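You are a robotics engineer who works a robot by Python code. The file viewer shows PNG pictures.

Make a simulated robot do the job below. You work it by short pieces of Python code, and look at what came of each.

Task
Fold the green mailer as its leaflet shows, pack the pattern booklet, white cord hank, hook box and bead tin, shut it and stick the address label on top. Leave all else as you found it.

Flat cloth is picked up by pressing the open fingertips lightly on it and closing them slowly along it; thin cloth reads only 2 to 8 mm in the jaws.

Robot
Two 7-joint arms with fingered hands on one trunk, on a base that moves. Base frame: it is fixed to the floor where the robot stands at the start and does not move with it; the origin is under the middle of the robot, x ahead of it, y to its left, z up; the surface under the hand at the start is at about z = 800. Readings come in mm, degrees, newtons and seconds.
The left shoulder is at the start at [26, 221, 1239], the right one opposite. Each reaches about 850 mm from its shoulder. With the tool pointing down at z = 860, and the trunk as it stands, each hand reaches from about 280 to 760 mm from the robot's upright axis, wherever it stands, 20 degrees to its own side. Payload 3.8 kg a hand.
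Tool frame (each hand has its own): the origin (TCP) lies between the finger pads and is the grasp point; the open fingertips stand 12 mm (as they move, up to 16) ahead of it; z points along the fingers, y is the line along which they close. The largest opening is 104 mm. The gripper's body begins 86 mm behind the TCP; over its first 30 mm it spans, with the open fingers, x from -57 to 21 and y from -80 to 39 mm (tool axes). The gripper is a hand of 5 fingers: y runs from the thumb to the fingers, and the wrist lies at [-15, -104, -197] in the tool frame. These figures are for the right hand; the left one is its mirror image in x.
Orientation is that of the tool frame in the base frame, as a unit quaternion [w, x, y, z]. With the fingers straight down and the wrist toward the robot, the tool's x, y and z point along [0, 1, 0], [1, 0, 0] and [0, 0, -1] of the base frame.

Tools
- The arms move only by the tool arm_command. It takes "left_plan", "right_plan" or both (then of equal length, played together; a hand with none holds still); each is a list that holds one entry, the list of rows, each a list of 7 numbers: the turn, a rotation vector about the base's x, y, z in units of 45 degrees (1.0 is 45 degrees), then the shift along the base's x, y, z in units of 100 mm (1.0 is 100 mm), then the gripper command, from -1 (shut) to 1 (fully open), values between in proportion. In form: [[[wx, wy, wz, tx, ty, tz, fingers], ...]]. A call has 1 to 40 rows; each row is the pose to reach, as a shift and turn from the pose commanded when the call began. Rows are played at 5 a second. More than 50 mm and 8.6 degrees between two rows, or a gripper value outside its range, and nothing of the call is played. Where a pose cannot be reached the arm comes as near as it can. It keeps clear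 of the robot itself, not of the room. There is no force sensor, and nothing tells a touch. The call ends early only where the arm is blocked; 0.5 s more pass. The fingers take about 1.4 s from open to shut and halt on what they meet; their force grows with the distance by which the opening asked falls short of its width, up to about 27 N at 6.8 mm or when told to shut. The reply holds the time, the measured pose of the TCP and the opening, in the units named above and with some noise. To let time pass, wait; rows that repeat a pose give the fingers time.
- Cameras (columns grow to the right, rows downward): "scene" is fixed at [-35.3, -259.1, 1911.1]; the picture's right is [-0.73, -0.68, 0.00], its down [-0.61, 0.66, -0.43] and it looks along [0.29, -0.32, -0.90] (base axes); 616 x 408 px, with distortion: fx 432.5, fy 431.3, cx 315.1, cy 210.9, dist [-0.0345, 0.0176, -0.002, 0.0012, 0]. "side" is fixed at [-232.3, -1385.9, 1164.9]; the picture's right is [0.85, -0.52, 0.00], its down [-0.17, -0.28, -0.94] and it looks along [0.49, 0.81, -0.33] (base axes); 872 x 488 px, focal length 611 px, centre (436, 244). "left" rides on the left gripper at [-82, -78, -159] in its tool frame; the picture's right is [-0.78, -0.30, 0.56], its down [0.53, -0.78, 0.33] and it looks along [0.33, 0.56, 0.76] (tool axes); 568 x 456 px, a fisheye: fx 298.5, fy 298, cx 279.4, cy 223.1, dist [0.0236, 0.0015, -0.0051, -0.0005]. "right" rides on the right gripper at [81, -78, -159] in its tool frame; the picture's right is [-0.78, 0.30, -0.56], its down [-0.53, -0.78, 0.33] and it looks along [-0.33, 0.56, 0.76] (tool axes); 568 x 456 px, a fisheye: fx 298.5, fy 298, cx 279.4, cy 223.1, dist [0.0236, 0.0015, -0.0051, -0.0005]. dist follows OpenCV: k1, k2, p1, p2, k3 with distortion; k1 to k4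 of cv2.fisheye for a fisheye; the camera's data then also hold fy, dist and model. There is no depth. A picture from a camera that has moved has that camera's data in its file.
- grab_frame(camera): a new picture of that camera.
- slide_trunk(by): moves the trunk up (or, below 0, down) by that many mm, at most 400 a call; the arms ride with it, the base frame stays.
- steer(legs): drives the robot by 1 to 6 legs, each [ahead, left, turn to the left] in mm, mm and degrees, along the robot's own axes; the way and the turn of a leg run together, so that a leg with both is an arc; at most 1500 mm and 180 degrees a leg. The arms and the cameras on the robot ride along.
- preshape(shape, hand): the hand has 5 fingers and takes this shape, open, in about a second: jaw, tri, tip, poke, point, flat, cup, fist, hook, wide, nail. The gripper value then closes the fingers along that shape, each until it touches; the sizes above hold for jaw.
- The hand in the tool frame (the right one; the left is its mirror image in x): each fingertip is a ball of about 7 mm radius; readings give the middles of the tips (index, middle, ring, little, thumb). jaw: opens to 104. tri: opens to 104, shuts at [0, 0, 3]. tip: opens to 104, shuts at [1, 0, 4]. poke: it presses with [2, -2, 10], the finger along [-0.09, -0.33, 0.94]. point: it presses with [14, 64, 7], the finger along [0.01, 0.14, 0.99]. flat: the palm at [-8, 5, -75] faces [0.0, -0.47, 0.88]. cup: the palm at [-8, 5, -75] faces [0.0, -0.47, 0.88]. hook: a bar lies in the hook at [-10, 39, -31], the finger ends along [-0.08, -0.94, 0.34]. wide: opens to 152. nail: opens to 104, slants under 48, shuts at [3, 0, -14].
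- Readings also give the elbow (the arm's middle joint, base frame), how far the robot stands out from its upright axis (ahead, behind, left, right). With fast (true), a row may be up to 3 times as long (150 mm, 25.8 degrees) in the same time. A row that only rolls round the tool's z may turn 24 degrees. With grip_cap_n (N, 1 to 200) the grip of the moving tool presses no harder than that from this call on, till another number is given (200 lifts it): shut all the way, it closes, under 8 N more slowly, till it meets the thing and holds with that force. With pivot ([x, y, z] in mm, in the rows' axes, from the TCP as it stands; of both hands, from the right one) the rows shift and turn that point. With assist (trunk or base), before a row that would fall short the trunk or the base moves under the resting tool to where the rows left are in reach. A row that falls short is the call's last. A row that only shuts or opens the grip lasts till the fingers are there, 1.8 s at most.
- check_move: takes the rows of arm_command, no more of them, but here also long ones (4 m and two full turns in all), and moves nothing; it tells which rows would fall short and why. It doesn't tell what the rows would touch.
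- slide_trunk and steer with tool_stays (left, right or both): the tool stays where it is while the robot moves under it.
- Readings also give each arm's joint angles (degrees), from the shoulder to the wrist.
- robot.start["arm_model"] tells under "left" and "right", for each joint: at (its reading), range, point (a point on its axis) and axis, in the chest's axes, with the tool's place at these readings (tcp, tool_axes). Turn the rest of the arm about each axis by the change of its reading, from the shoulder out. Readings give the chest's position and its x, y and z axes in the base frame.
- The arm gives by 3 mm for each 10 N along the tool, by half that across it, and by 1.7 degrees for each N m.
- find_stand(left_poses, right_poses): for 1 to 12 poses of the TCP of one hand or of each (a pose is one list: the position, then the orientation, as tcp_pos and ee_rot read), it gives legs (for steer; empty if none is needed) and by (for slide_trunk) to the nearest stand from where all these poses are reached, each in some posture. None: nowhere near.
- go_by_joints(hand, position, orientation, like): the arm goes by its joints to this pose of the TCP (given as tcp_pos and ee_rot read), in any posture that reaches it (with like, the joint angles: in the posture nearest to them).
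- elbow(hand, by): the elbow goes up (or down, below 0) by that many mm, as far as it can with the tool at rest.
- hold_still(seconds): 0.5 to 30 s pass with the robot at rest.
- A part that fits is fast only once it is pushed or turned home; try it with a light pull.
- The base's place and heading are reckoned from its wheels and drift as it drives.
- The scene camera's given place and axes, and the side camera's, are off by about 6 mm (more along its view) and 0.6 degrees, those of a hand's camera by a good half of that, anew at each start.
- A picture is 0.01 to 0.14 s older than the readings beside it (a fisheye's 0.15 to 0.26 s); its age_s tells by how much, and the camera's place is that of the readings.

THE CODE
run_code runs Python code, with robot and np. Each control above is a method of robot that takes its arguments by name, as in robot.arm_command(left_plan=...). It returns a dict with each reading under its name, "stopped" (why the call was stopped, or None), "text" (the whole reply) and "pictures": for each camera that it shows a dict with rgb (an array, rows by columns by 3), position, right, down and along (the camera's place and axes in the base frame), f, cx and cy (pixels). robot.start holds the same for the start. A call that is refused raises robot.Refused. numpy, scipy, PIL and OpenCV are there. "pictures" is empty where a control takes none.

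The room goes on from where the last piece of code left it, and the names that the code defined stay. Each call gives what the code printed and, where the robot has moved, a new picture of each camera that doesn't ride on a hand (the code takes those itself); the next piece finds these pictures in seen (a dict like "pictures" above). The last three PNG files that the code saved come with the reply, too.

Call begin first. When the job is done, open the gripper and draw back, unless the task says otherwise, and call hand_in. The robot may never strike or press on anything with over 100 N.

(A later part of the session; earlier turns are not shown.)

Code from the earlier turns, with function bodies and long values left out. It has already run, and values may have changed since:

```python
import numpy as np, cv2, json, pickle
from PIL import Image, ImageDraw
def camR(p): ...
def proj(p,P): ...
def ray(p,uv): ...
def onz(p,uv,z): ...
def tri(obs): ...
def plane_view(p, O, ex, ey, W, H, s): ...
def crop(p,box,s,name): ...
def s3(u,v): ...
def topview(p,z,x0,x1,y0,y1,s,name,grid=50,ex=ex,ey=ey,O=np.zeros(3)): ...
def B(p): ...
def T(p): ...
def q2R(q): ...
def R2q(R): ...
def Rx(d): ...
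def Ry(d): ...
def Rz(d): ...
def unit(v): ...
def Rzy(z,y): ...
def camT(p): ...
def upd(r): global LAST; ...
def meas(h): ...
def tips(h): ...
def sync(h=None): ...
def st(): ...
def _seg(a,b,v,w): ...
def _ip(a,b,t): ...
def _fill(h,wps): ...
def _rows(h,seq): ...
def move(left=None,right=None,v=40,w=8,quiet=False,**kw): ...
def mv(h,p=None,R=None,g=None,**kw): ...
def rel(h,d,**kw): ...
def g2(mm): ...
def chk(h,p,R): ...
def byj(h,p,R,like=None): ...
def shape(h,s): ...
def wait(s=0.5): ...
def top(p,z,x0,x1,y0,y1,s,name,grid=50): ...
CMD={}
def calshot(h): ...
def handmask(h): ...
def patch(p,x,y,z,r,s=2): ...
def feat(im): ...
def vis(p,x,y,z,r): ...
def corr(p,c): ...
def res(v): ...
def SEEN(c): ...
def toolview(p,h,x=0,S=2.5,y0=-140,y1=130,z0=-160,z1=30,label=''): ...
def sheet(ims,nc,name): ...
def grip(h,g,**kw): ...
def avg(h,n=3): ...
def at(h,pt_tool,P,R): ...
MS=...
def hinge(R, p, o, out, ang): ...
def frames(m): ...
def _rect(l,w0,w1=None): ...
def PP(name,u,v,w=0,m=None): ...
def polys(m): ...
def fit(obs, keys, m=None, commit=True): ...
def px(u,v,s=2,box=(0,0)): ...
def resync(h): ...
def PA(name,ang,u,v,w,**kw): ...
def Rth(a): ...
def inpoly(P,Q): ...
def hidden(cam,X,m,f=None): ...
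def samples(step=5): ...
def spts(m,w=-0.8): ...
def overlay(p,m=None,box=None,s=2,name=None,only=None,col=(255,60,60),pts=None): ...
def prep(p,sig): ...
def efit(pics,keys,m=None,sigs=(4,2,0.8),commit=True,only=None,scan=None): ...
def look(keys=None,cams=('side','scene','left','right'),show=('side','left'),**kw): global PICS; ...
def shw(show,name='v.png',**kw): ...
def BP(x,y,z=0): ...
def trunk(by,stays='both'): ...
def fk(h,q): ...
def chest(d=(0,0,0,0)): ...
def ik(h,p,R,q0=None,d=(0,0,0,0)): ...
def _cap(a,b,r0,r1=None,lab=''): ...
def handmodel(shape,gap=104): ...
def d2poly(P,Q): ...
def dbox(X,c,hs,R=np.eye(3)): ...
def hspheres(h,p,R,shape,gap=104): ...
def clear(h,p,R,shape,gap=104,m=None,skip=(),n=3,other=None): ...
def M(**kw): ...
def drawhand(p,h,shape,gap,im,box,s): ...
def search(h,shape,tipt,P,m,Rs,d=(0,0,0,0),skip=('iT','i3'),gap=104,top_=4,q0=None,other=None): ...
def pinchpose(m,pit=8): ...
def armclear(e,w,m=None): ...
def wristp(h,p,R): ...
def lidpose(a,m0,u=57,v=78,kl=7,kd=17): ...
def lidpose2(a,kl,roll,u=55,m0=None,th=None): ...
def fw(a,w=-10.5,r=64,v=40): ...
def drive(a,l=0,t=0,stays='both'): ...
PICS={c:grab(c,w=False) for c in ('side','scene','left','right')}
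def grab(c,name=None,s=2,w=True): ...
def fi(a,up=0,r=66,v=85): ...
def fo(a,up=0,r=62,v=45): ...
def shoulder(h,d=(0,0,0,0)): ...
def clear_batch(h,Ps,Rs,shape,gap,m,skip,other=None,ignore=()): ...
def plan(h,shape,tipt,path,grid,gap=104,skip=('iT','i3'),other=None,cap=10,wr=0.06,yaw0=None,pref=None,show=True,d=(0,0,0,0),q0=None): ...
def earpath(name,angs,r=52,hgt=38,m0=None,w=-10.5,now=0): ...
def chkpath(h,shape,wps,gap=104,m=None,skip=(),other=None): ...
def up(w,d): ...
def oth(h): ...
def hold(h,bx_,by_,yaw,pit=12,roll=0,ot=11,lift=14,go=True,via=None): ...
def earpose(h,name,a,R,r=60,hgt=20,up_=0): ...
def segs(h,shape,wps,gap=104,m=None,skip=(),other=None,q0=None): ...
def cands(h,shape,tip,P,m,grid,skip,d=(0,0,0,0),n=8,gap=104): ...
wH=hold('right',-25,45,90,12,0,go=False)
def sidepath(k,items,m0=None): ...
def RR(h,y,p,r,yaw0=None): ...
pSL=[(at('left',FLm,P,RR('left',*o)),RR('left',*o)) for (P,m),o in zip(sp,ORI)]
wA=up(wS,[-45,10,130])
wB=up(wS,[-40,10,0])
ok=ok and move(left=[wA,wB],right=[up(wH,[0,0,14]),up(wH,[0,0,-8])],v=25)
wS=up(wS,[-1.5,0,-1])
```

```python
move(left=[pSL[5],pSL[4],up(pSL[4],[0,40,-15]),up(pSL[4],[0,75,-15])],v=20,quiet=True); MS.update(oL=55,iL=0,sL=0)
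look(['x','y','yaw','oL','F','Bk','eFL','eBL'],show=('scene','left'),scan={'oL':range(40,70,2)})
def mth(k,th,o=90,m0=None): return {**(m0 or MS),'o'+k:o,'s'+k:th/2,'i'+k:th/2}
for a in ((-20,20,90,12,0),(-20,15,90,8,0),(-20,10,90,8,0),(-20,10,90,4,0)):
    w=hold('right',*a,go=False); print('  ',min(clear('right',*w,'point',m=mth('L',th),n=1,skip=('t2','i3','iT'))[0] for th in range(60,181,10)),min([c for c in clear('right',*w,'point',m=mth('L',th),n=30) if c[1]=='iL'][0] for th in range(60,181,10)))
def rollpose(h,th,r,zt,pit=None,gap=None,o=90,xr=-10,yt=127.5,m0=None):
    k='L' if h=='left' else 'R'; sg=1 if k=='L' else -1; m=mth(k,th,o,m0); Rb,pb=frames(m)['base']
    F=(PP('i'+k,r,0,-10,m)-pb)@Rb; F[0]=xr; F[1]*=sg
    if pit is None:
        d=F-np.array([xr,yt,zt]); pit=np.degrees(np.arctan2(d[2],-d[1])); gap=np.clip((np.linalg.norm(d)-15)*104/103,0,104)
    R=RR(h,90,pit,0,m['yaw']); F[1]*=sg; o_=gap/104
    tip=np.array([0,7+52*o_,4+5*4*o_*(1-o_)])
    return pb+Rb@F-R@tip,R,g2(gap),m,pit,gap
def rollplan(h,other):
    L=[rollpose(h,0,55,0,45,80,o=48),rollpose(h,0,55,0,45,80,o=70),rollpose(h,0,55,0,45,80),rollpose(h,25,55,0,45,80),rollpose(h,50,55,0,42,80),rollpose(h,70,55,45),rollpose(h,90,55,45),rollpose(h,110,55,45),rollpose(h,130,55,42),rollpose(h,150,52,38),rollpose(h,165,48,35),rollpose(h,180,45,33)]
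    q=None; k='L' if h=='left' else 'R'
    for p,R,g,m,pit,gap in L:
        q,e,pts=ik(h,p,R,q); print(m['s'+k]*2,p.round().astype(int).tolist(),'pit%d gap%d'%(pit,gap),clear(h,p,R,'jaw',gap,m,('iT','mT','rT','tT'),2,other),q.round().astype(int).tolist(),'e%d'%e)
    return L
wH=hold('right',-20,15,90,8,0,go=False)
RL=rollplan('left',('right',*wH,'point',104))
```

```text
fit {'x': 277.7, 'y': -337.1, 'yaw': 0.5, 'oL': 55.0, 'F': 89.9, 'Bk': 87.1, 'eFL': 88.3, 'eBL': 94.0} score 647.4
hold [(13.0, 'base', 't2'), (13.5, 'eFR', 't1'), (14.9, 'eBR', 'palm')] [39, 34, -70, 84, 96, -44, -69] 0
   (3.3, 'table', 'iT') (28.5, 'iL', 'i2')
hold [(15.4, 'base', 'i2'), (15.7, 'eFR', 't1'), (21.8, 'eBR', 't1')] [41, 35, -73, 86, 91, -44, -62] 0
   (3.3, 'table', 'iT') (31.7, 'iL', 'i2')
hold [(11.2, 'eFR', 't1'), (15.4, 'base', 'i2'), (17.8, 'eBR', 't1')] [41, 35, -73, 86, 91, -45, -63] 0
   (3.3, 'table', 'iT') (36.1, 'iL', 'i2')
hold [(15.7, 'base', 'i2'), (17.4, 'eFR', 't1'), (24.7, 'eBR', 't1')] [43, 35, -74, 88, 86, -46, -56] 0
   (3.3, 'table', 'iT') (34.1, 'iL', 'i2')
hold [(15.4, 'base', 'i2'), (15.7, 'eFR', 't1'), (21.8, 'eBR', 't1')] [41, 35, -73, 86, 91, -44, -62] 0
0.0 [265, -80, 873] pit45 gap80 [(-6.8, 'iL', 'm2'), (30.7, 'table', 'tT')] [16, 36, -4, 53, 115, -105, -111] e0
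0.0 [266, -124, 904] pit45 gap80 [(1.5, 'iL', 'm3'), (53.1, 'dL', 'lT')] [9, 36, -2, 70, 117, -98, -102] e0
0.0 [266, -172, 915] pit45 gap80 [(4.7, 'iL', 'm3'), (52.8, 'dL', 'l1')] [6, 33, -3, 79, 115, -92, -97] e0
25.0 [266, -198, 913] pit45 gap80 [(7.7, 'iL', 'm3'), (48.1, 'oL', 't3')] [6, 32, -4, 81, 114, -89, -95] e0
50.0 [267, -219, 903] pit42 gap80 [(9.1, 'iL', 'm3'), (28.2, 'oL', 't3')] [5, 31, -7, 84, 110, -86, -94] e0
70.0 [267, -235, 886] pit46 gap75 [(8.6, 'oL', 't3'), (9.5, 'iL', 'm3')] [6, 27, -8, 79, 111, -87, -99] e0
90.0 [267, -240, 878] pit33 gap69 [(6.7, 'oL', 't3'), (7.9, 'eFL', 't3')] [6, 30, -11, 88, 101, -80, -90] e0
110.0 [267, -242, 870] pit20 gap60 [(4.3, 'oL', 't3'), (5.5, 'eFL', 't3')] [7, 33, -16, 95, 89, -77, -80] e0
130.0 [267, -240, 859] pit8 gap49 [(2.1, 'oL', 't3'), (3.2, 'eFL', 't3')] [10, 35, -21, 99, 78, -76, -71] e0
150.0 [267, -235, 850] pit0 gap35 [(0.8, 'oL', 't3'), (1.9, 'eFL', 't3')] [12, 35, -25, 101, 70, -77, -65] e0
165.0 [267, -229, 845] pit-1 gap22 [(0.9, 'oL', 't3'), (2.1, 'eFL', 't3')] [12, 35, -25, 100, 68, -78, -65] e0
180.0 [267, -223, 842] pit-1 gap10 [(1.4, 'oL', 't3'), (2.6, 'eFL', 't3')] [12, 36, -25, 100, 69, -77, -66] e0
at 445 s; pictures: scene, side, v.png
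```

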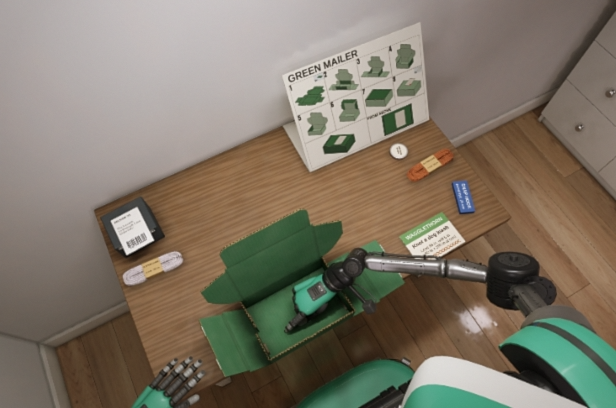

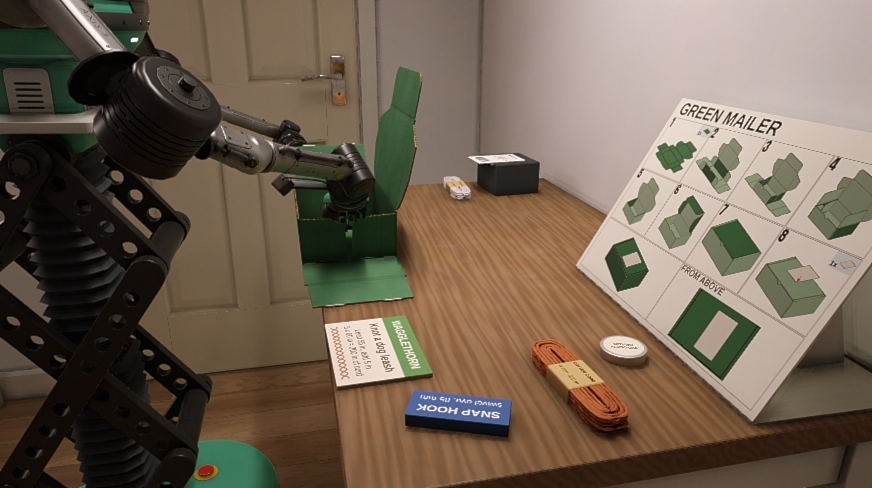

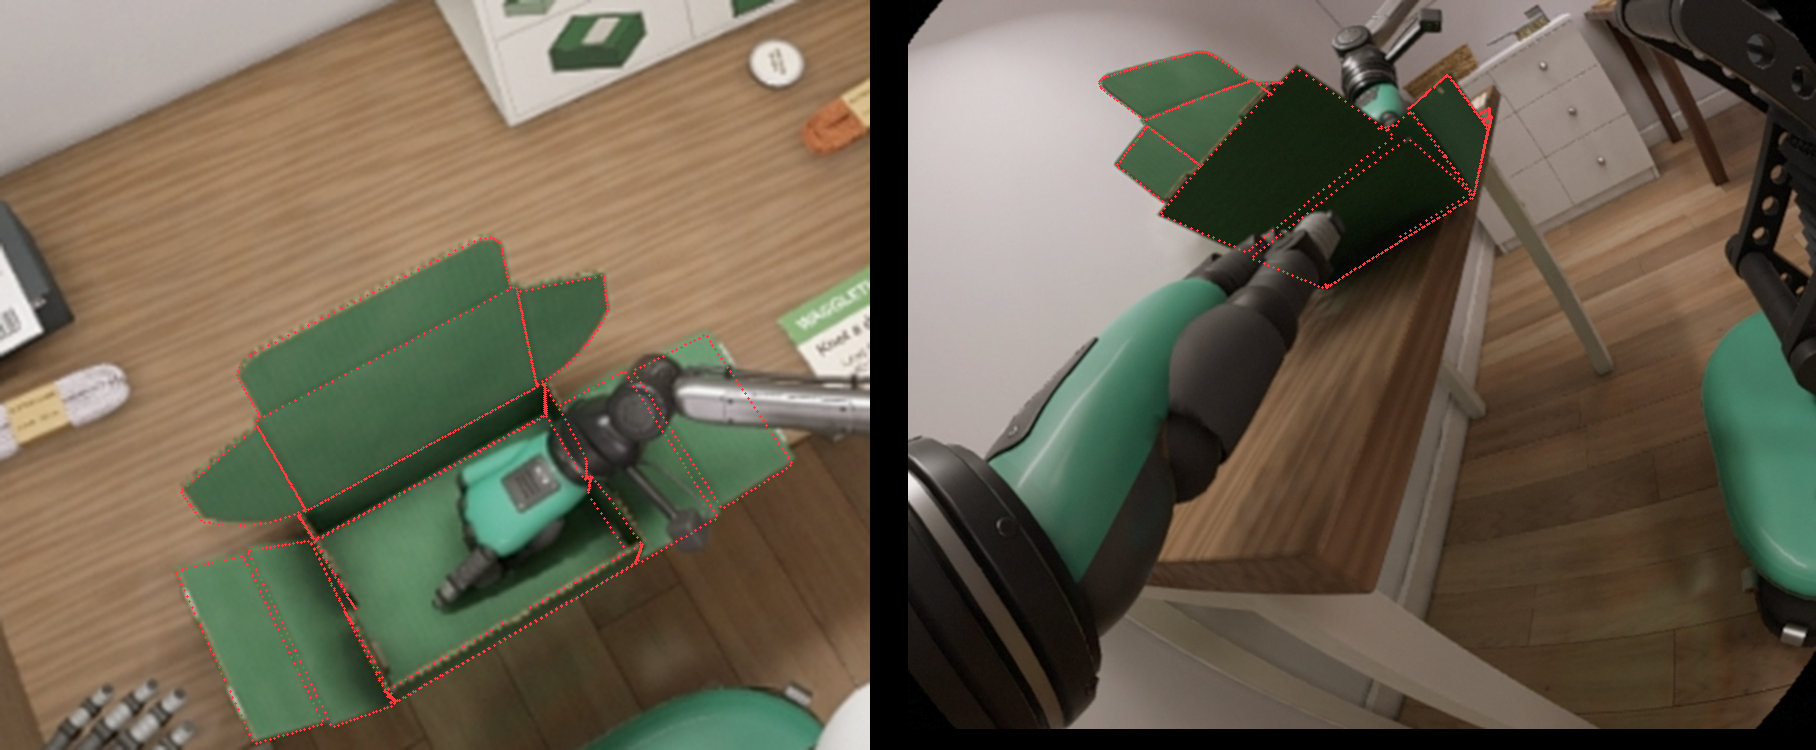

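```python
move(right=[up(CMD['right'],[0,0,20])],v=10,quiet=True)
wH=hold('right',-20,28,90,12,0,ot=9,via=[],lift=12)
OH=oth('right')
shape('left','jaw')
A=[rollpose('left',0,20,0,45,60,o=46),rollpose('left',0,22,0,45,60,o=56),rollpose('left',0,38,0,45,70,o=72)]
for p,R,g,m,pit,gap in A: print(p.round(),clear('left',p,R,'jaw',gap,M(oL=max(55,m['oL'])),(),3))
print(CMD['left'][0])
segs('left','jaw',[(A[0][0]+[0,25,0],A[0][1]),A[0][:2]],gap=60)
```

```text
hold [(13.0, 'base', 't2'), (16.7, 'eBR', 'flange'), (20.5, 'eFR', 't1')] [39, 33, -71, 84, 95, -43, -68] 0
[-18.48539122  29.2708268    4.16106219]
[ 266. -107.  852.] [(9.4, 'iL', 'm1'), (16.8, 'table', 'tT'), (25.6, 'sL', 'mT')]
[ 266. -119.  867.] [(-6.2, 'iL', 'm1'), (19.9, 'sL', 'mT'), (26.9, 'oL', 'mT')]
[ 266. -137.  894.] [(2.0, 'iL', 'mT'), (34.7, 'sL', 'mT'), (41.8, 'oL', 'mT')]
[234.2380138   -5.81511861 796.69730133]
  [266, -82, 852] (-14.3, 'table', 'tT') [19, 35, -5, 46, 112, -106, -115] e0 (117.6, 'table')
  [266, -107, 852] (9.3, 'iL', 'm1') [15, 33, -5, 53, 113, -102, -112] e0 (104.1, 'table')
at 448 s; pictures: scene, side
```

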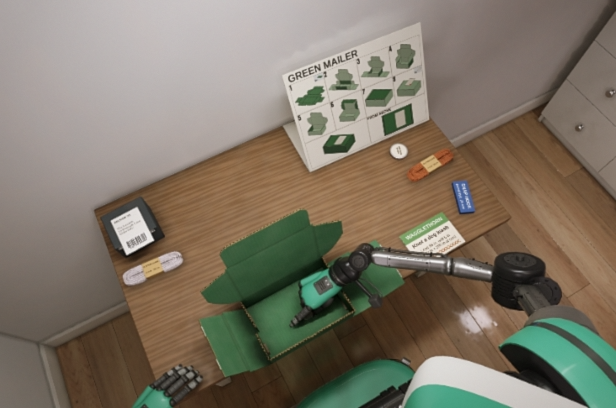

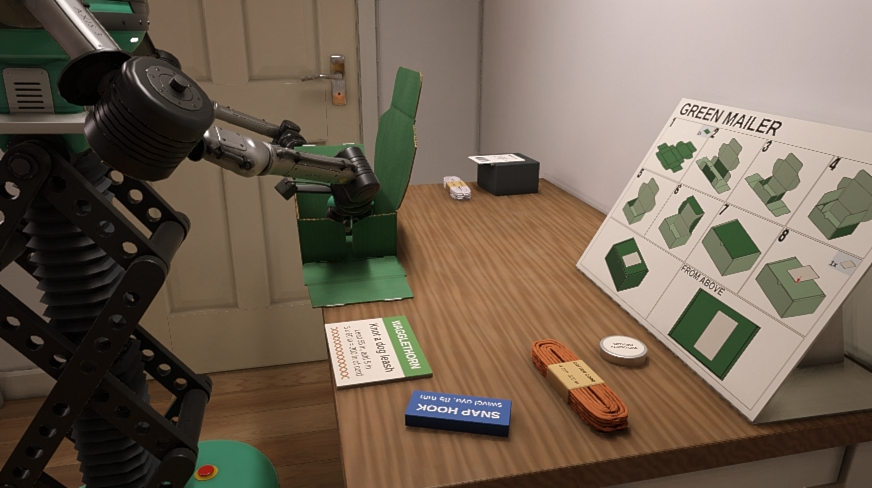

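```python
st(); print(tips('left').round()); print(clear('left',*meas('left'),'jaw',104,n=3))
wps=[up(CMD['left'],[-25,0,0]),up(CMD['left'],[-25,0,75]),(A[0][0]+[0,35,8],A[0][1])]
segs('left','jaw',wps,gap=104)
```

```text
left p [235.3  -5.2 797. ] err [1.1 0.6 0.3] ang 0.2 gap 96.8 jaw q [1, 40, 4, 56, 113, -88, -115] elb [ -64.   38. 1062.]
right p [ 271.9 -371.   791.9] err [-0.1 -0.2  3.7] ang 0.8 gap 0.1 point q [38, 32, -70, 82, 96, -43, -70] elb [  65. -729. 1074.]
[[247. -56. 829.]
 [263. -52. 826.]
 [278. -46. 829.]
 [291. -27. 847.]
 [213.  32. 766.]]
[(3.2, 'table', 't3'), (104.6, 'iL', 'i1'), (113.6, 'sL', 'i2')]
  [209, -6, 797] (12.6, 'table', 't3') [-7, 41, 7, 62, 115, -87, -115] e0 (159.2, 'table')
  [209, -6, 872] (26.9, 'table', 'mT') [-17, 45, 16, 79, 118, -85, -103] e0 (210.3, 'table')
  [266, -72, 860] (9.8, 'table', 'tT') [19, 34, -2, 46, 110, -108, -114] e0 (130.0, 'table')
at 448 s; pictures: none, as the robot has not moved
```

```python
move(left=[wps[0],(*wps[1],g2(60)),(A[0][0]+[0,20,5],A[0][1],g2(60))],v=25,quiet=True)
RL=rollplan('left',oth('right'))
move(left=[A[0][:3],A[1][:3],A[2][:3]]+[x[:3] for x in RL[2:5]],v=10,w=4); MS.update(oL=90,sL=25,iL=25)
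print(((tips('left')-frames(MS)['base'][1])@frames(MS)['base'][0]).round())
look(['x','y','yaw','iL','sL','F','Bk'],show=('side','scene','left','right'))
```

```text
0.0 [265, -80, 873] pit45 gap80 [(-81.1, 'o:wrist', 'wrist'), (-6.8, 'iL', 'm2')] [16, 37, -5, 53, 116, -104, -111] e0
0.0 [266, -124, 904] pit45 gap80 [(-38.6, 'o:flange', 'wrist'), (1.5, 'iL', 'm3')] [9, 37, -3, 70, 118, -97, -102] e0
0.0 [266, -172, 915] pit45 gap80 [(-21.1, 'o:flange', 'wrist'), (4.7, 'iL', 'm3')] [6, 35, -4, 79, 117, -91, -97] e0
25.0 [266, -198, 913] pit45 gap80 [(-15.6, 'o:m1', 'flange'), (7.7, 'iL', 'm3')] [6, 33, -6, 82, 115, -88, -96] e0
50.0 [267, -219, 903] pit42 gap80 [(-15.7, 'o:palm', 'wrist'), (9.1, 'iL', 'm3')] [5, 32, -8, 84, 112, -85, -94] e0
70.0 [267, -235, 886] pit46 gap75 [(-49.4, 'o:palm', 'wrist'), (8.6, 'oL', 't3')] [6, 28, -9, 79, 113, -86, -99] e0
90.0 [267, -240, 878] pit33 gap69 [(-14.1, 'o:palm', 'wrist'), (6.7, 'oL', 't3')] [6, 32, -12, 88, 103, -79, -91] e0
110.0 [267, -242, 870] pit20 gap60 [(4.3, 'oL', 't3'), (5.5, 'eFL', 't3')] [7, 35, -17, 95, 91, -75, -80] e0
130.0 [267, -240, 859] pit8 gap49 [(2.1, 'oL', 't3'), (3.2, 'eFL', 't3')] [10, 36, -22, 99, 79, -75, -71] e0
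150.0 [267, -235, 850] pit0 gap35 [(0.8, 'oL', 't3'), (1.9, 'eFL', 't3')] [12, 36, -26, 101, 71, -76, -65] e0
165.0 [267, -229, 845] pit-1 gap22 [(0.9, 'oL', 't3'), (2.1, 'eFL', 't3')] [13, 37, -27, 101, 69, -76, -64] e0
180.0 [267, -223, 842] pit-1 gap10 [(1.4, 'oL', 't3'), (2.6, 'eFL', 't3')] [12, 37, -26, 100, 70, -76, -65] e0
left p [ 269.  -216.7  902.4] err [ 2.4  2.4 -0.9] ang 0.1 gap 80.2 jaw q [6, 32, -8, 83, 112, -84, -94] elb [ -40.   -2. 1036.]
right p [ 272.3 -369.5  793.2] err [0.3 1.3 5. ] ang 0.9 gap 96.2 point q [38, 32, -70, 82, 96, -43, -70] elb [  67. -729. 1077.]
[[-13.  83. 127.]
 [  4.  84. 128.]
 [ 21.  85. 130.]
 [ 34.  96. 138.]
 [ -7. 154.  65.]]
fit {'x': 278.5, 'y': -337.6, 'yaw': 0.7, 'iL': 23.6, 'sL': 23.8, 'F': 89.6, 'Bk': 87.3} score 628.1
at 455 s; pictures: scene, side, v.png
```

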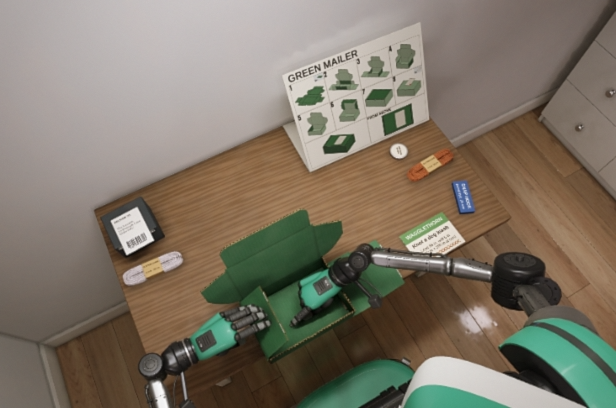

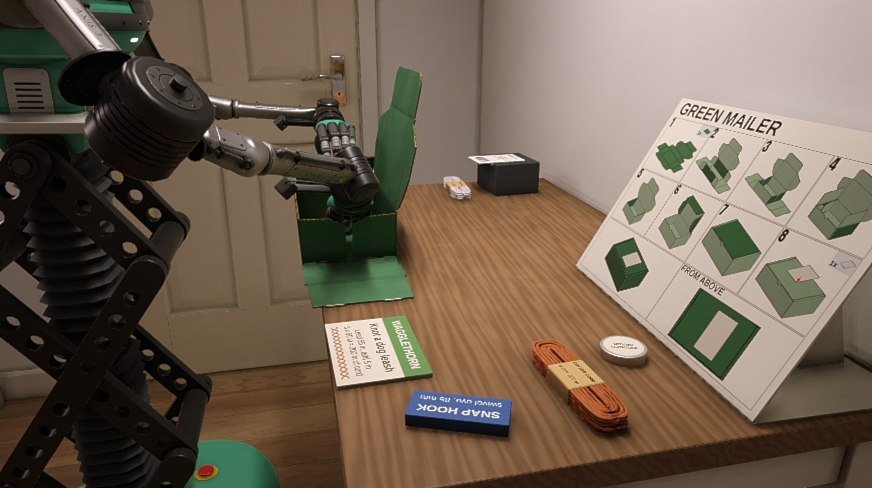

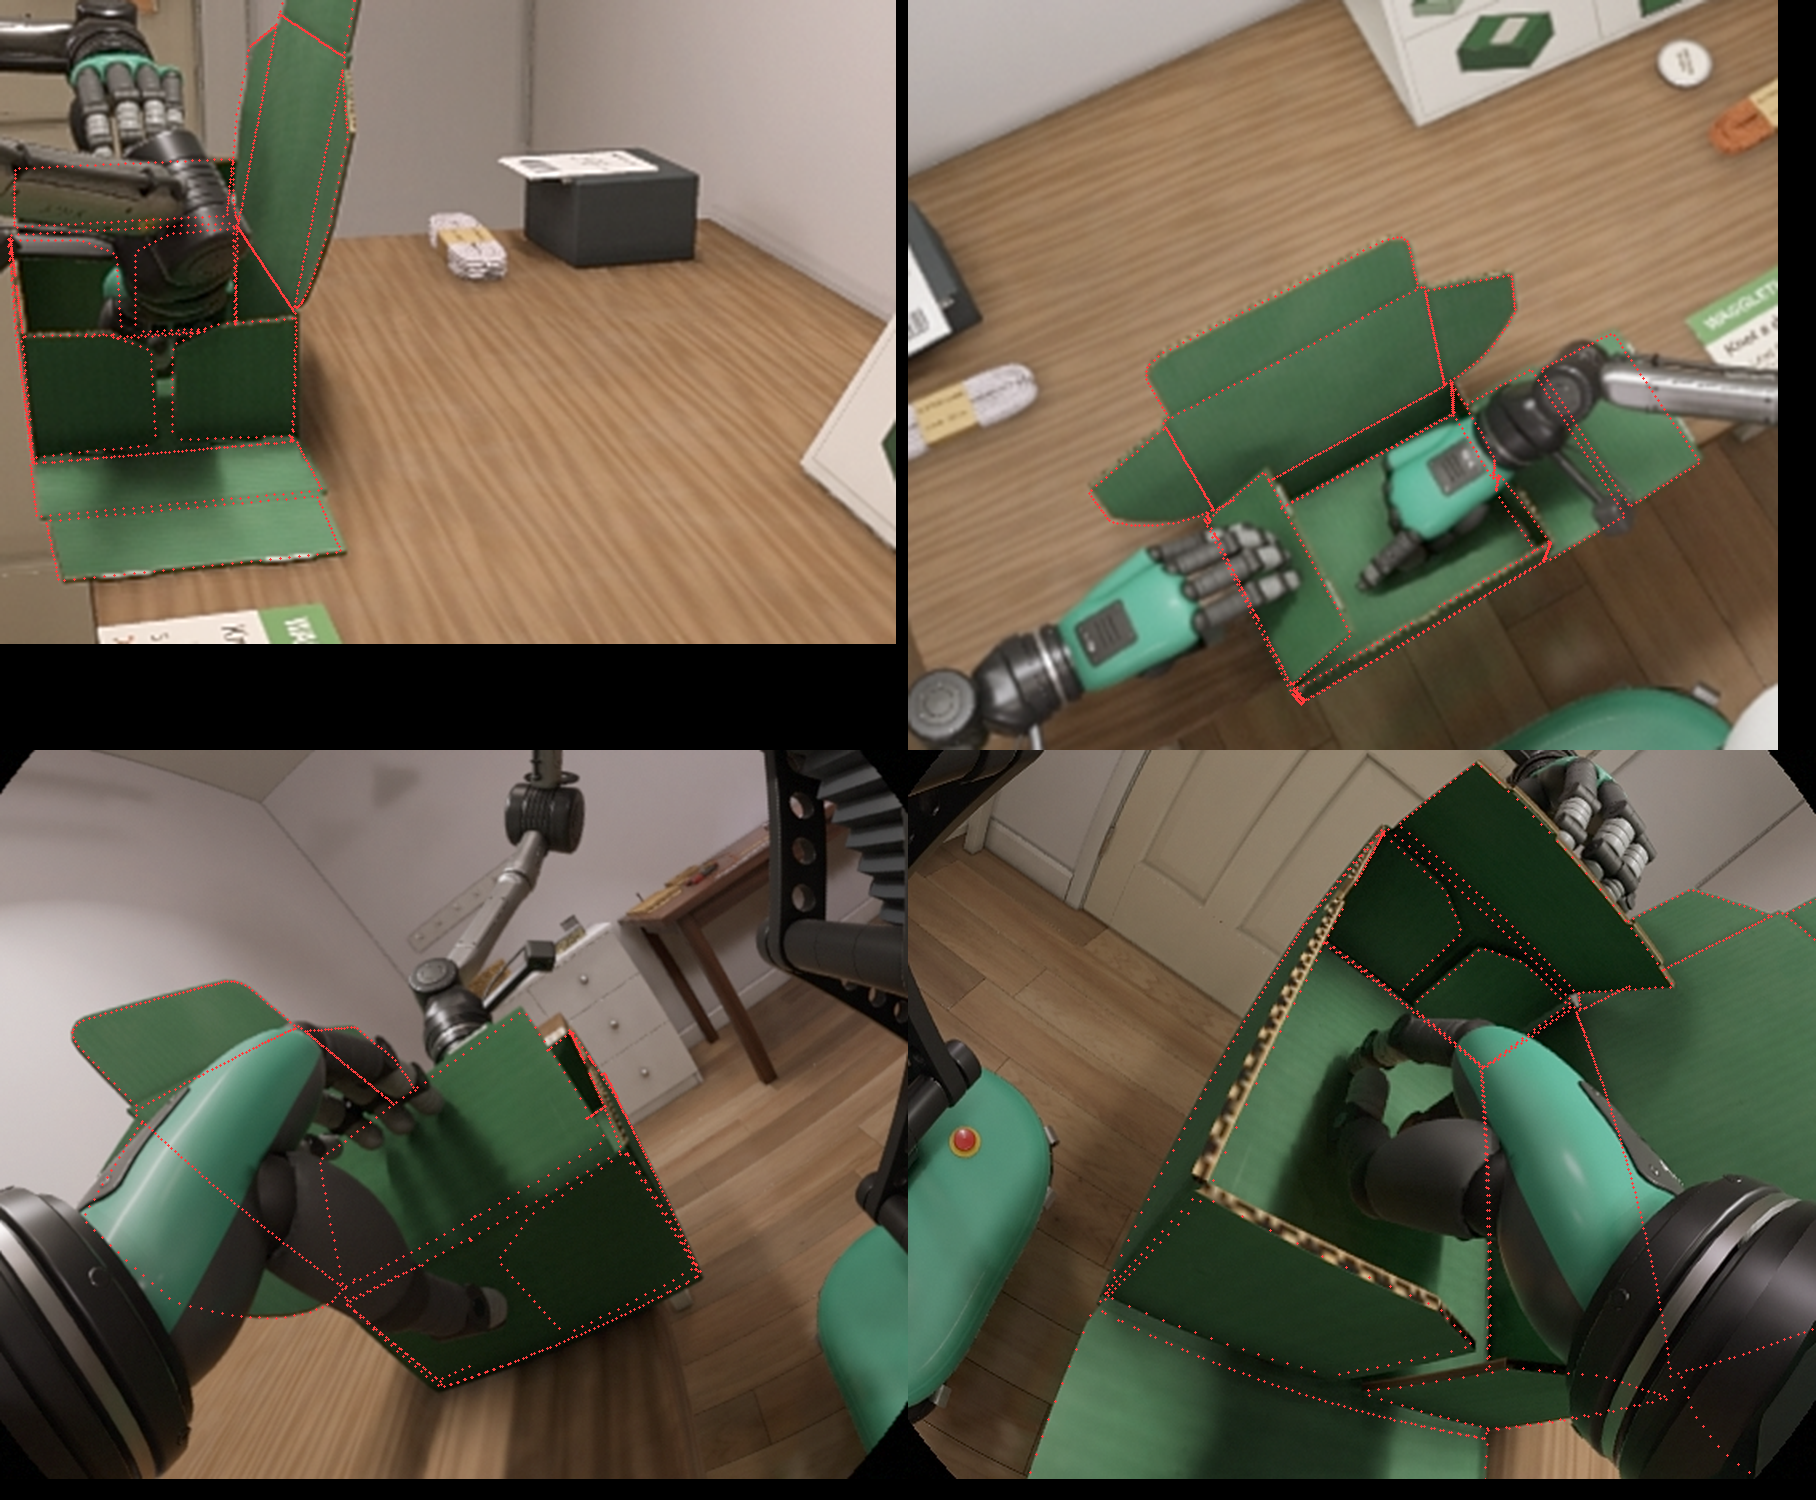

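```python
for p,R,g,m,pit,gap in RL[5:]: print(clear('left',p,R,'jaw',gap,m,tuple(set(handmodel('jaw')[1])),1,oth('left')),end=' ')
move(left=[x[:3] for x in RL[5:9]],v=7,w=3,grip_cap_n=200); MS.update(oL=90,sL=65,iL=65)
print(((tips('left')-frames(MS)['base'][1])@frames(MS)['base'][0]).round())
look(['x','y','yaw','oL','iL','sL','F','Bk'],show=('left','right'))
```

```text
[(44.7, 'table', 'tT')] [(45.9, 'table', 'tT')] [(45.0, 'o:i1', 'iT')] [(40.4, 'o:i2', 'iT')] [(39.2, 'table', 'mT')] [(33.9, 'table', 'mT')] [(30.5, 'table', 'mT')] left p [ 268.8 -238.5  858.1] err [ 1.9  1.9 -0.9] ang 0.2 gap 47.4 jaw q [12, 38, -25, 99, 81, -73, -70] elb [ -20.   17. 1052.]
right p [ 272.4 -370.1  793.4] err [0.4 0.7 5.2] ang 1.1 gap 96.2 point q [38, 32, -70, 82, 96, -43, -70] elb [  67. -729. 1077.]
[[-15.  68.  56.]
 [  3.  67.  55.]
 [ 19.  71.  59.]
 [ 34.  73.  70.]
 [ -8. 127.  48.]]
fit {'x': 277.7, 'y': -338.5, 'yaw': 0.8, 'oL': 88.4, 'iL': 64.3, 'sL': 68.0, 'F': 89.6, 'Bk': 87.0} score 579.6
at 460 s; pictures: scene, side, v.png
```

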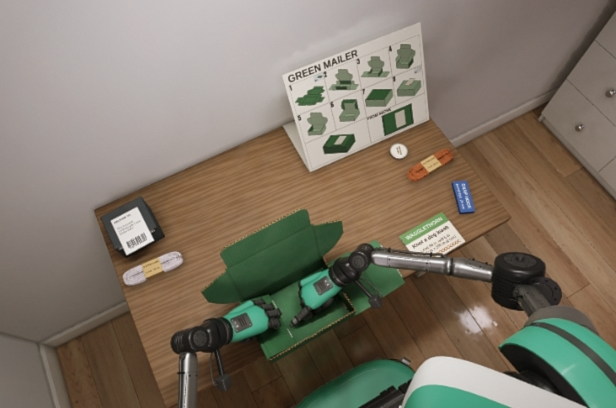

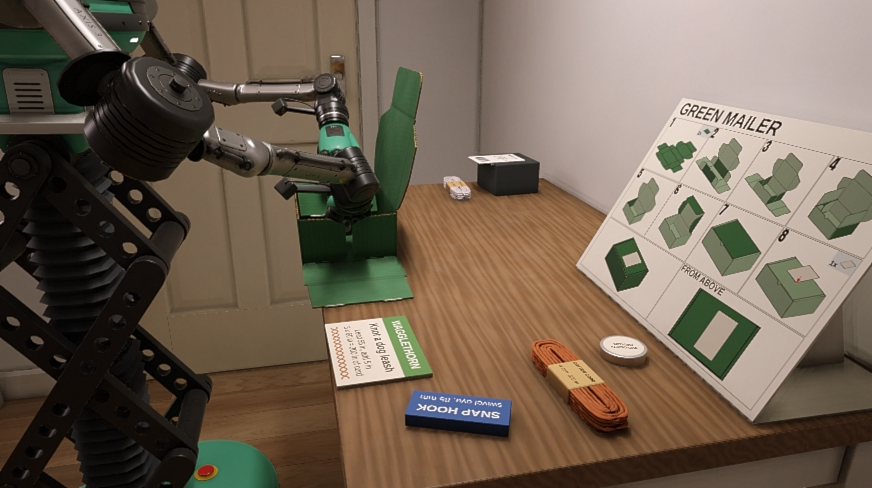

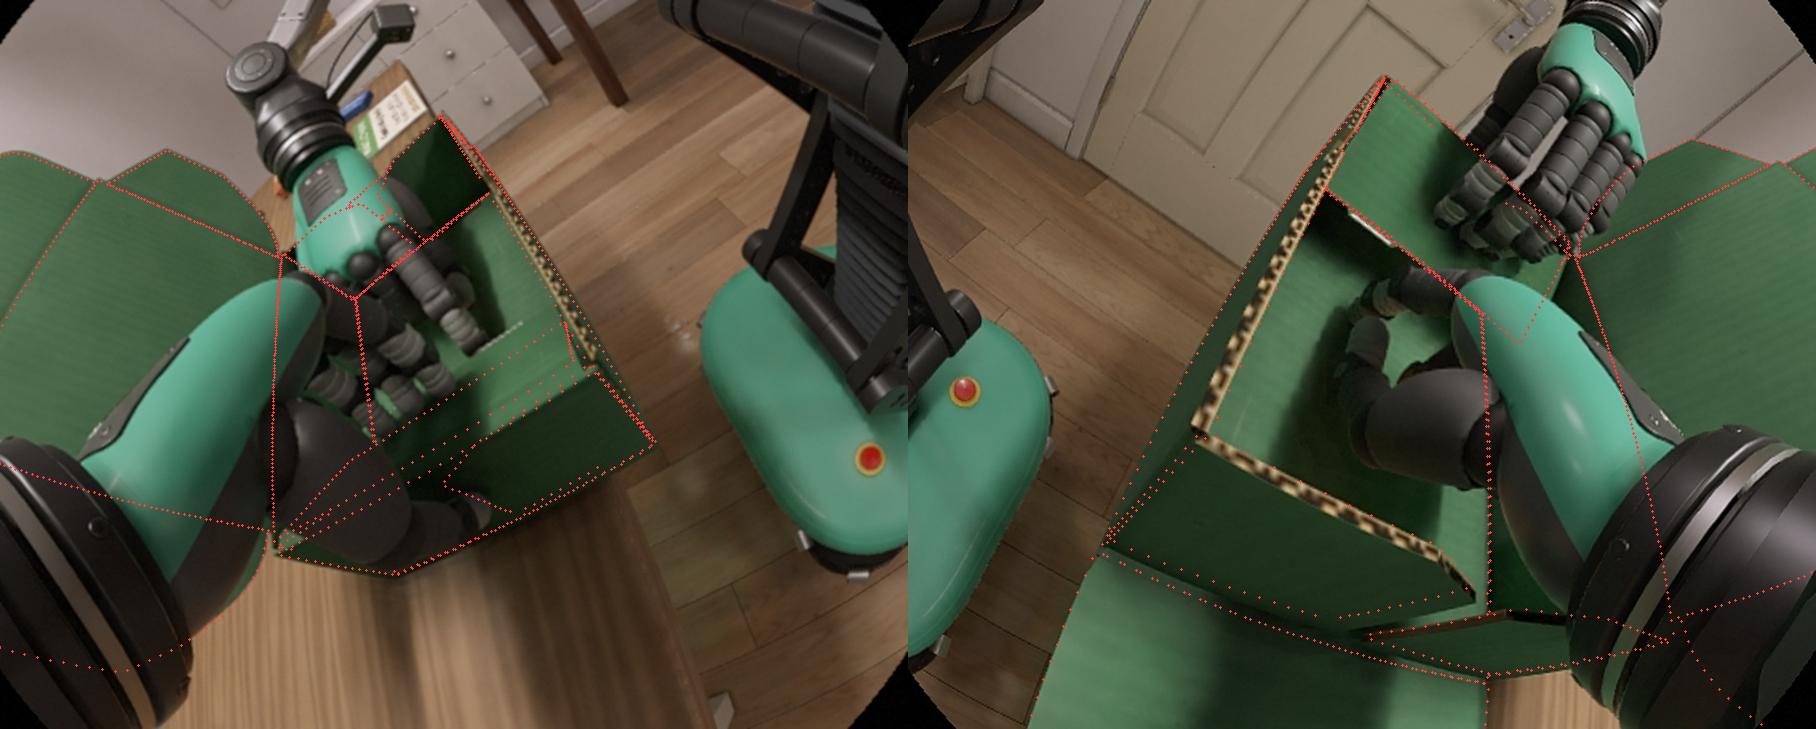

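```python
def btips(h): return ((tips(h)-frames(MS)['base'][1])@frames(MS)['base'][0]).round(1)
move(left=[x[:3] for x in RL[9:11]],v=4,w=2); print(btips('left'))
pa=grab('right')
move(left=[RL[11][:3]],v=2,w=2); print(btips('left'))
grip('left',-1); st(); print(btips('left'))
MS.update(oL=90,sL=90,iL=90)
look(['x','y','yaw'],show=('right',))
sheet([crop(pa,(150,0,480,250),3,'a.png'),crop(PICS['right'],(150,0,480,250),3,'a.png')] if False else [Image.fromarray((255*(p['rgb'][0:250,150:480]/255.)**0.6).astype(np.uint8)).resize((990,750),Image.LANCZOS) for p in (pa,PICS['right'])],2,'a.png')
```

```text
left p [ 269.1 -228.9  844.4] err [ 2.4 -0.  -0.9] ang 0.3 gap 34.6 jaw q [15, 39, -30, 100, 72, -74, -64] elb [ -13.   18. 1055.]
right p [ 273.5 -369.   793.6] err [1.5 1.8 5.4] ang 1.1 gap 0.0 point q [38, 32, -70, 83, 96, -43, -70] elb [  67. -729. 1077.]
[[-13.1  85.6  36. ]
 [  3.7  83.5  37.6]
 [ 21.2  86.2  42. ]
 [ 36.4  85.3  52.9]
 [ -6.5 128.8  39.4]]
left p [ 268.8 -224.8  844. ] err [ 2.2 -1.9  2.2] ang 0.6 gap 21.0 jaw q [14, 39, -29, 100, 73, -74, -65] elb [ -16.   19. 1058.]
right p [ 273.2 -369.1  793.3] err [1.3 1.7 5.1] ang 1.1 gap 96.2 point q [38, 32, -70, 82, 96, -43, -70] elb [  67. -729. 1077.]
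[[-12.3  96.4  36.2]
 [  3.6  94.9  37.2]
 [ 20.7  95.4  40.8]
 [ 35.6  97.1  52.4]
 [ -6.7 127.2  39.3]]
left p [ 268.8 -224.6  844.1] err [ 2.1 -1.7  2.3] ang 0.4 gap 19.5 jaw q [14, 39, -29, 100, 72, -74, -65] elb [ -16.   19. 1058.]
right p [ 273.7 -369.5  794. ] err [1.7 1.3 5.8] ang 1.2 gap 0.0 point q [38, 32, -70, 83, 96, -43, -70] elb [  67. -729. 1077.]
[[-12.4  96.6  36.3]
 [  3.6  95.1  37.3]
 [ 20.2  96.4  41.2]
 [ 35.5  97.2  52.5]
 [ -6.7 127.4  39.4]]
fit {'x': 277.7, 'y': -338.5, 'yaw': 0.5} score 541.5
at 466 s; pictures: scene, side, v.png, a.png
```

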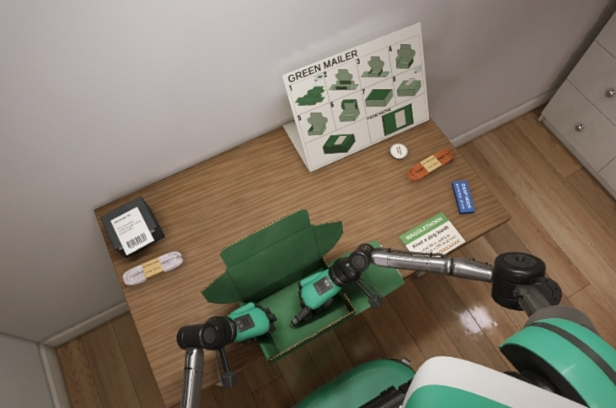

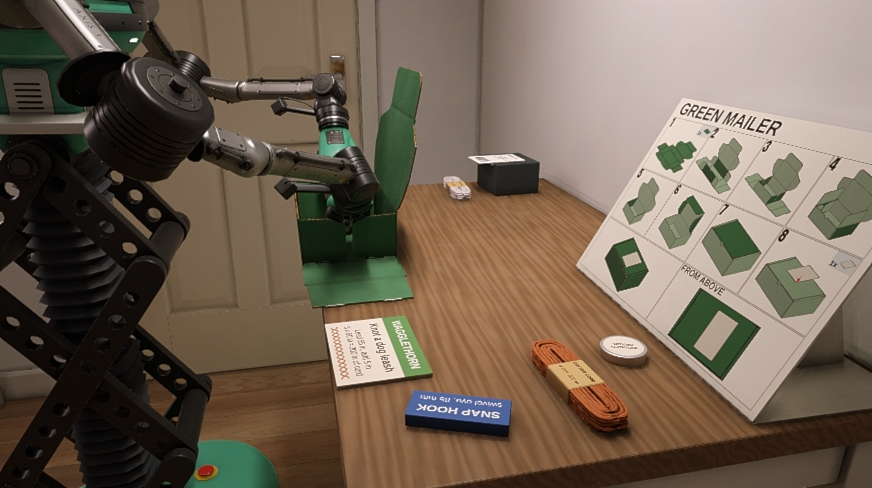

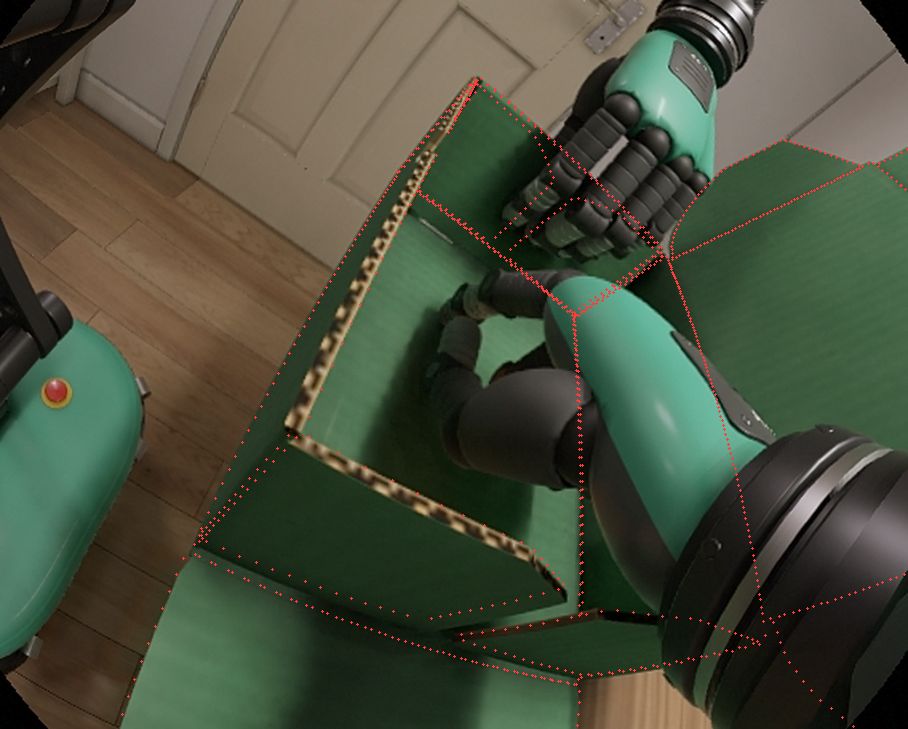

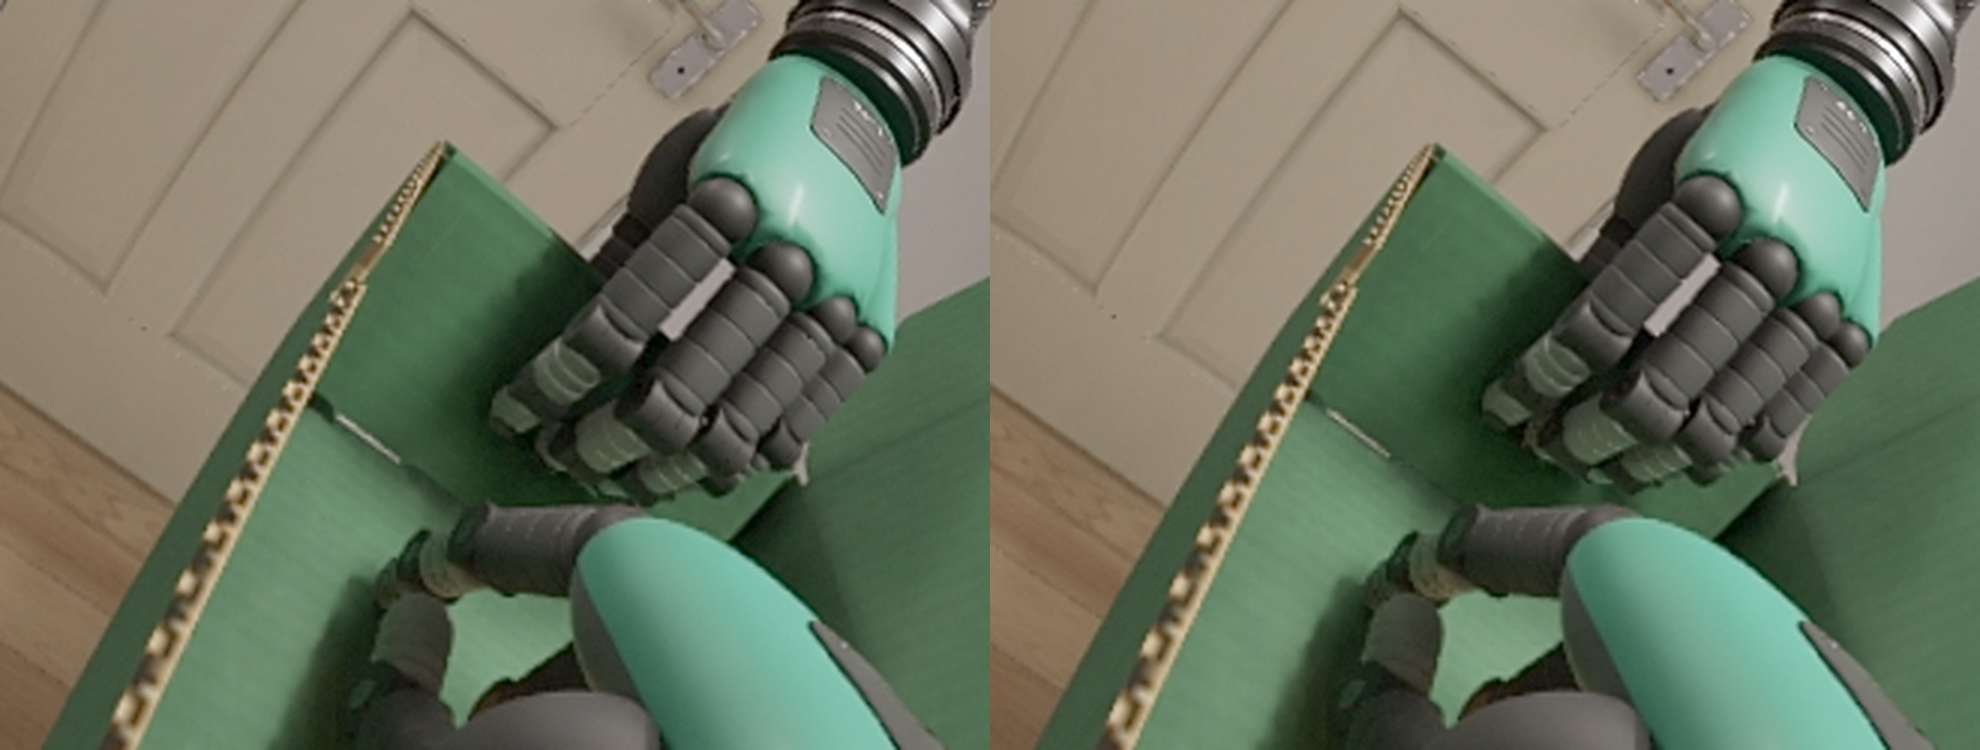

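```python
def zoomR(box=(150,0,480,250),cam='right',s=3,g=0.6):
    p=grab(cam); return Image.fromarray((255*(p['rgb'][box[1]:box[3],box[0]:box[2]]/255.)**g).astype(np.uint8)).resize(((box[2]-box[0])*s,(box[3]-box[1])*s),Image.LANCZOS)
p,R=CMD['left']
move(left=[(p+[0,-1,4],R)],v=2,quiet=True); wait(0.5); st(); print(btips('left')[[0,1,4]].tolist())
move(left=[(p+[0,-1,6],RR('left',90,7,0))],v=2,w=2,quiet=True); wait(0.5); st(); print(btips('left')[[0,1,4]].tolist())
zoomR().save('a.png')
```

```text
left p [ 269.8 -222.6  843.8] err [ 3.1  1.3 -2. ] ang 0.2 gap 18.1 jaw q [15, 39, -29, 100, 72, -74, -64] elb [ -14.   18. 1059.]
right p [ 271.1 -368.9  793.8] err [-0.9  1.9  5.6] ang 1.1 gap 95.9 point q [38, 32, -70, 83, 96, -43, -70] elb [  67. -729. 1077.]
[[-10.7, 99.6, 35.1], [3.8, 98.2, 37.4], [-7.5, 128.4, 39.1]]
left p [ 270.3 -221.2  844.4] err [ 3.6  2.7 -3.4] ang 0.5 gap 11.0 jaw q [12, 39, -25, 97, 81, -73, -72] elb [ -23.   22. 1058.]
right p [ 272.6 -368.6  794.6] err [0.7 2.2 6.4] ang 1.3 gap 0.0 point q [38, 32, -70, 83, 96, -43, -70] elb [  67. -731. 1075.]
[[-14.4, 107.2, 39.2], [4.4, 105.9, 40.7], [-8.0, 124.8, 37.9]]
at 470 s; pictures: scene, side, a.png
```

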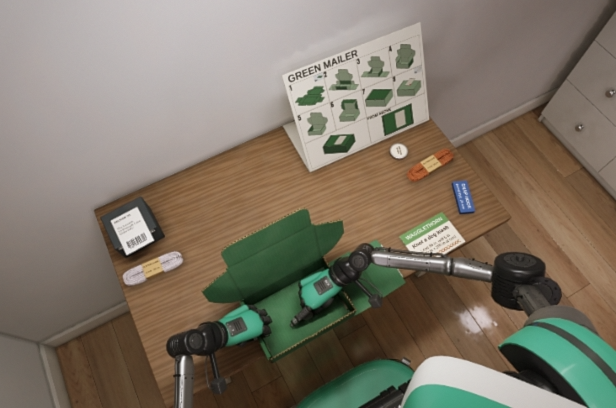

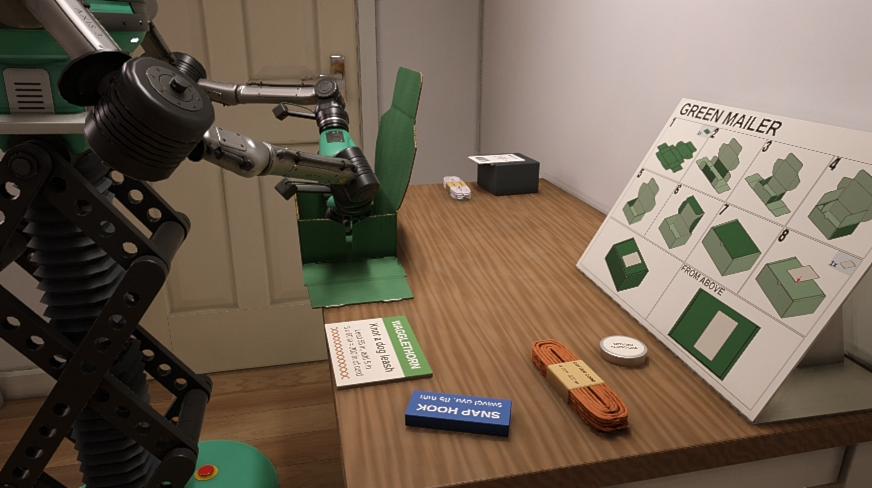

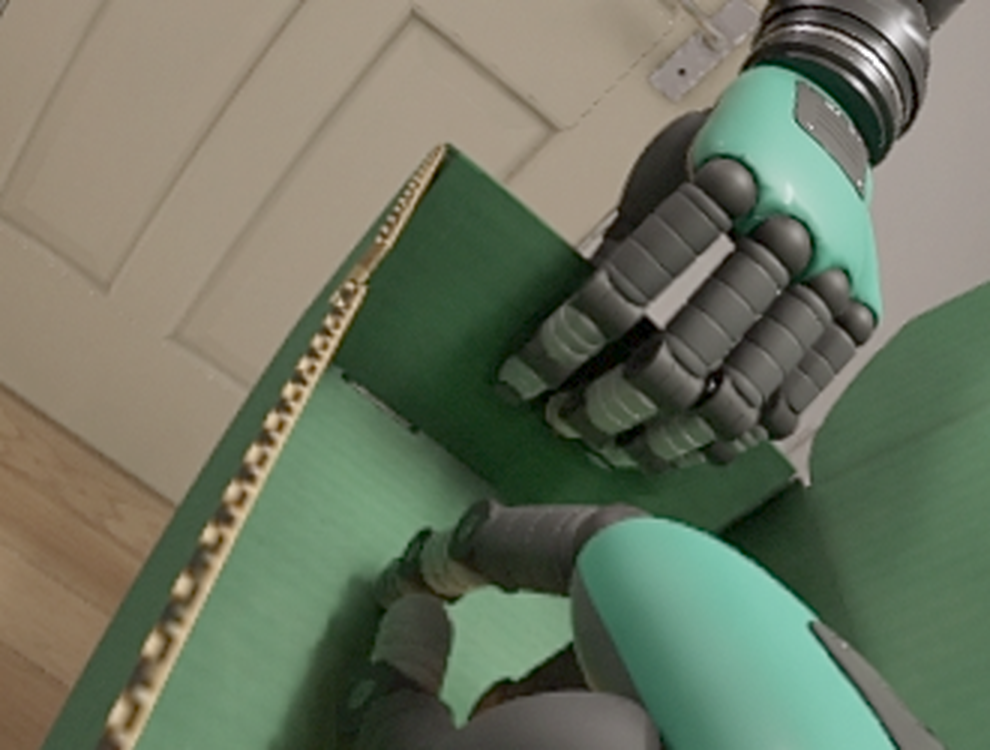

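```python
move(left=[(p+[0,0,2],RR('left',90,-2,0))],v=2,w=2); 
move(left=[(p+[0,0,2],None,g2(20))],quiet=True); move(left=[(p+[0,0,2],None,g2(45))],quiet=True)
move(left=[(p+[0,0,75],None,g2(45))],v=15)
look(['x','y','yaw','oL','iL','F','Bk'],show=('left','right'))
zoomR().save('a.png')
```

```text
left p [ 268.3 -222.   843.8] err [1.7 0.9 0. ] ang 0.2 gap 11.1 jaw q [15, 40, -29, 100, 72, -74, -64] elb [ -13.   19. 1058.]
right p [ 271.8 -370.1  792.6] err [-0.2  0.7  4.4] ang 1.0 gap 0.0 point q [38, 32, -70, 82, 96, -43, -70] elb [  64. -733. 1076.]
left p [ 267.6 -221.4  915.7] err [ 1.   1.5 -1.1] ang 0.2 gap 44.5 jaw q [18, 43, -26, 109, 75, -81, -56] elb [  -4.   35. 1075.]
right p [ 271.8 -369.6  790.9] err [-0.2  1.2  2.7] ang 1.0 gap 0.3 point q [38, 32, -70, 82, 96, -43, -70] elb [  65. -727. 1076.]
fit {'x': 278.9, 'y': -339.8, 'yaw': 0.7, 'oL': 87.6, 'iL': 89.9, 'F': 89.6, 'Bk': 87.3} score 610.7
at 476 s; pictures: scene, side, v.png, a.png
```

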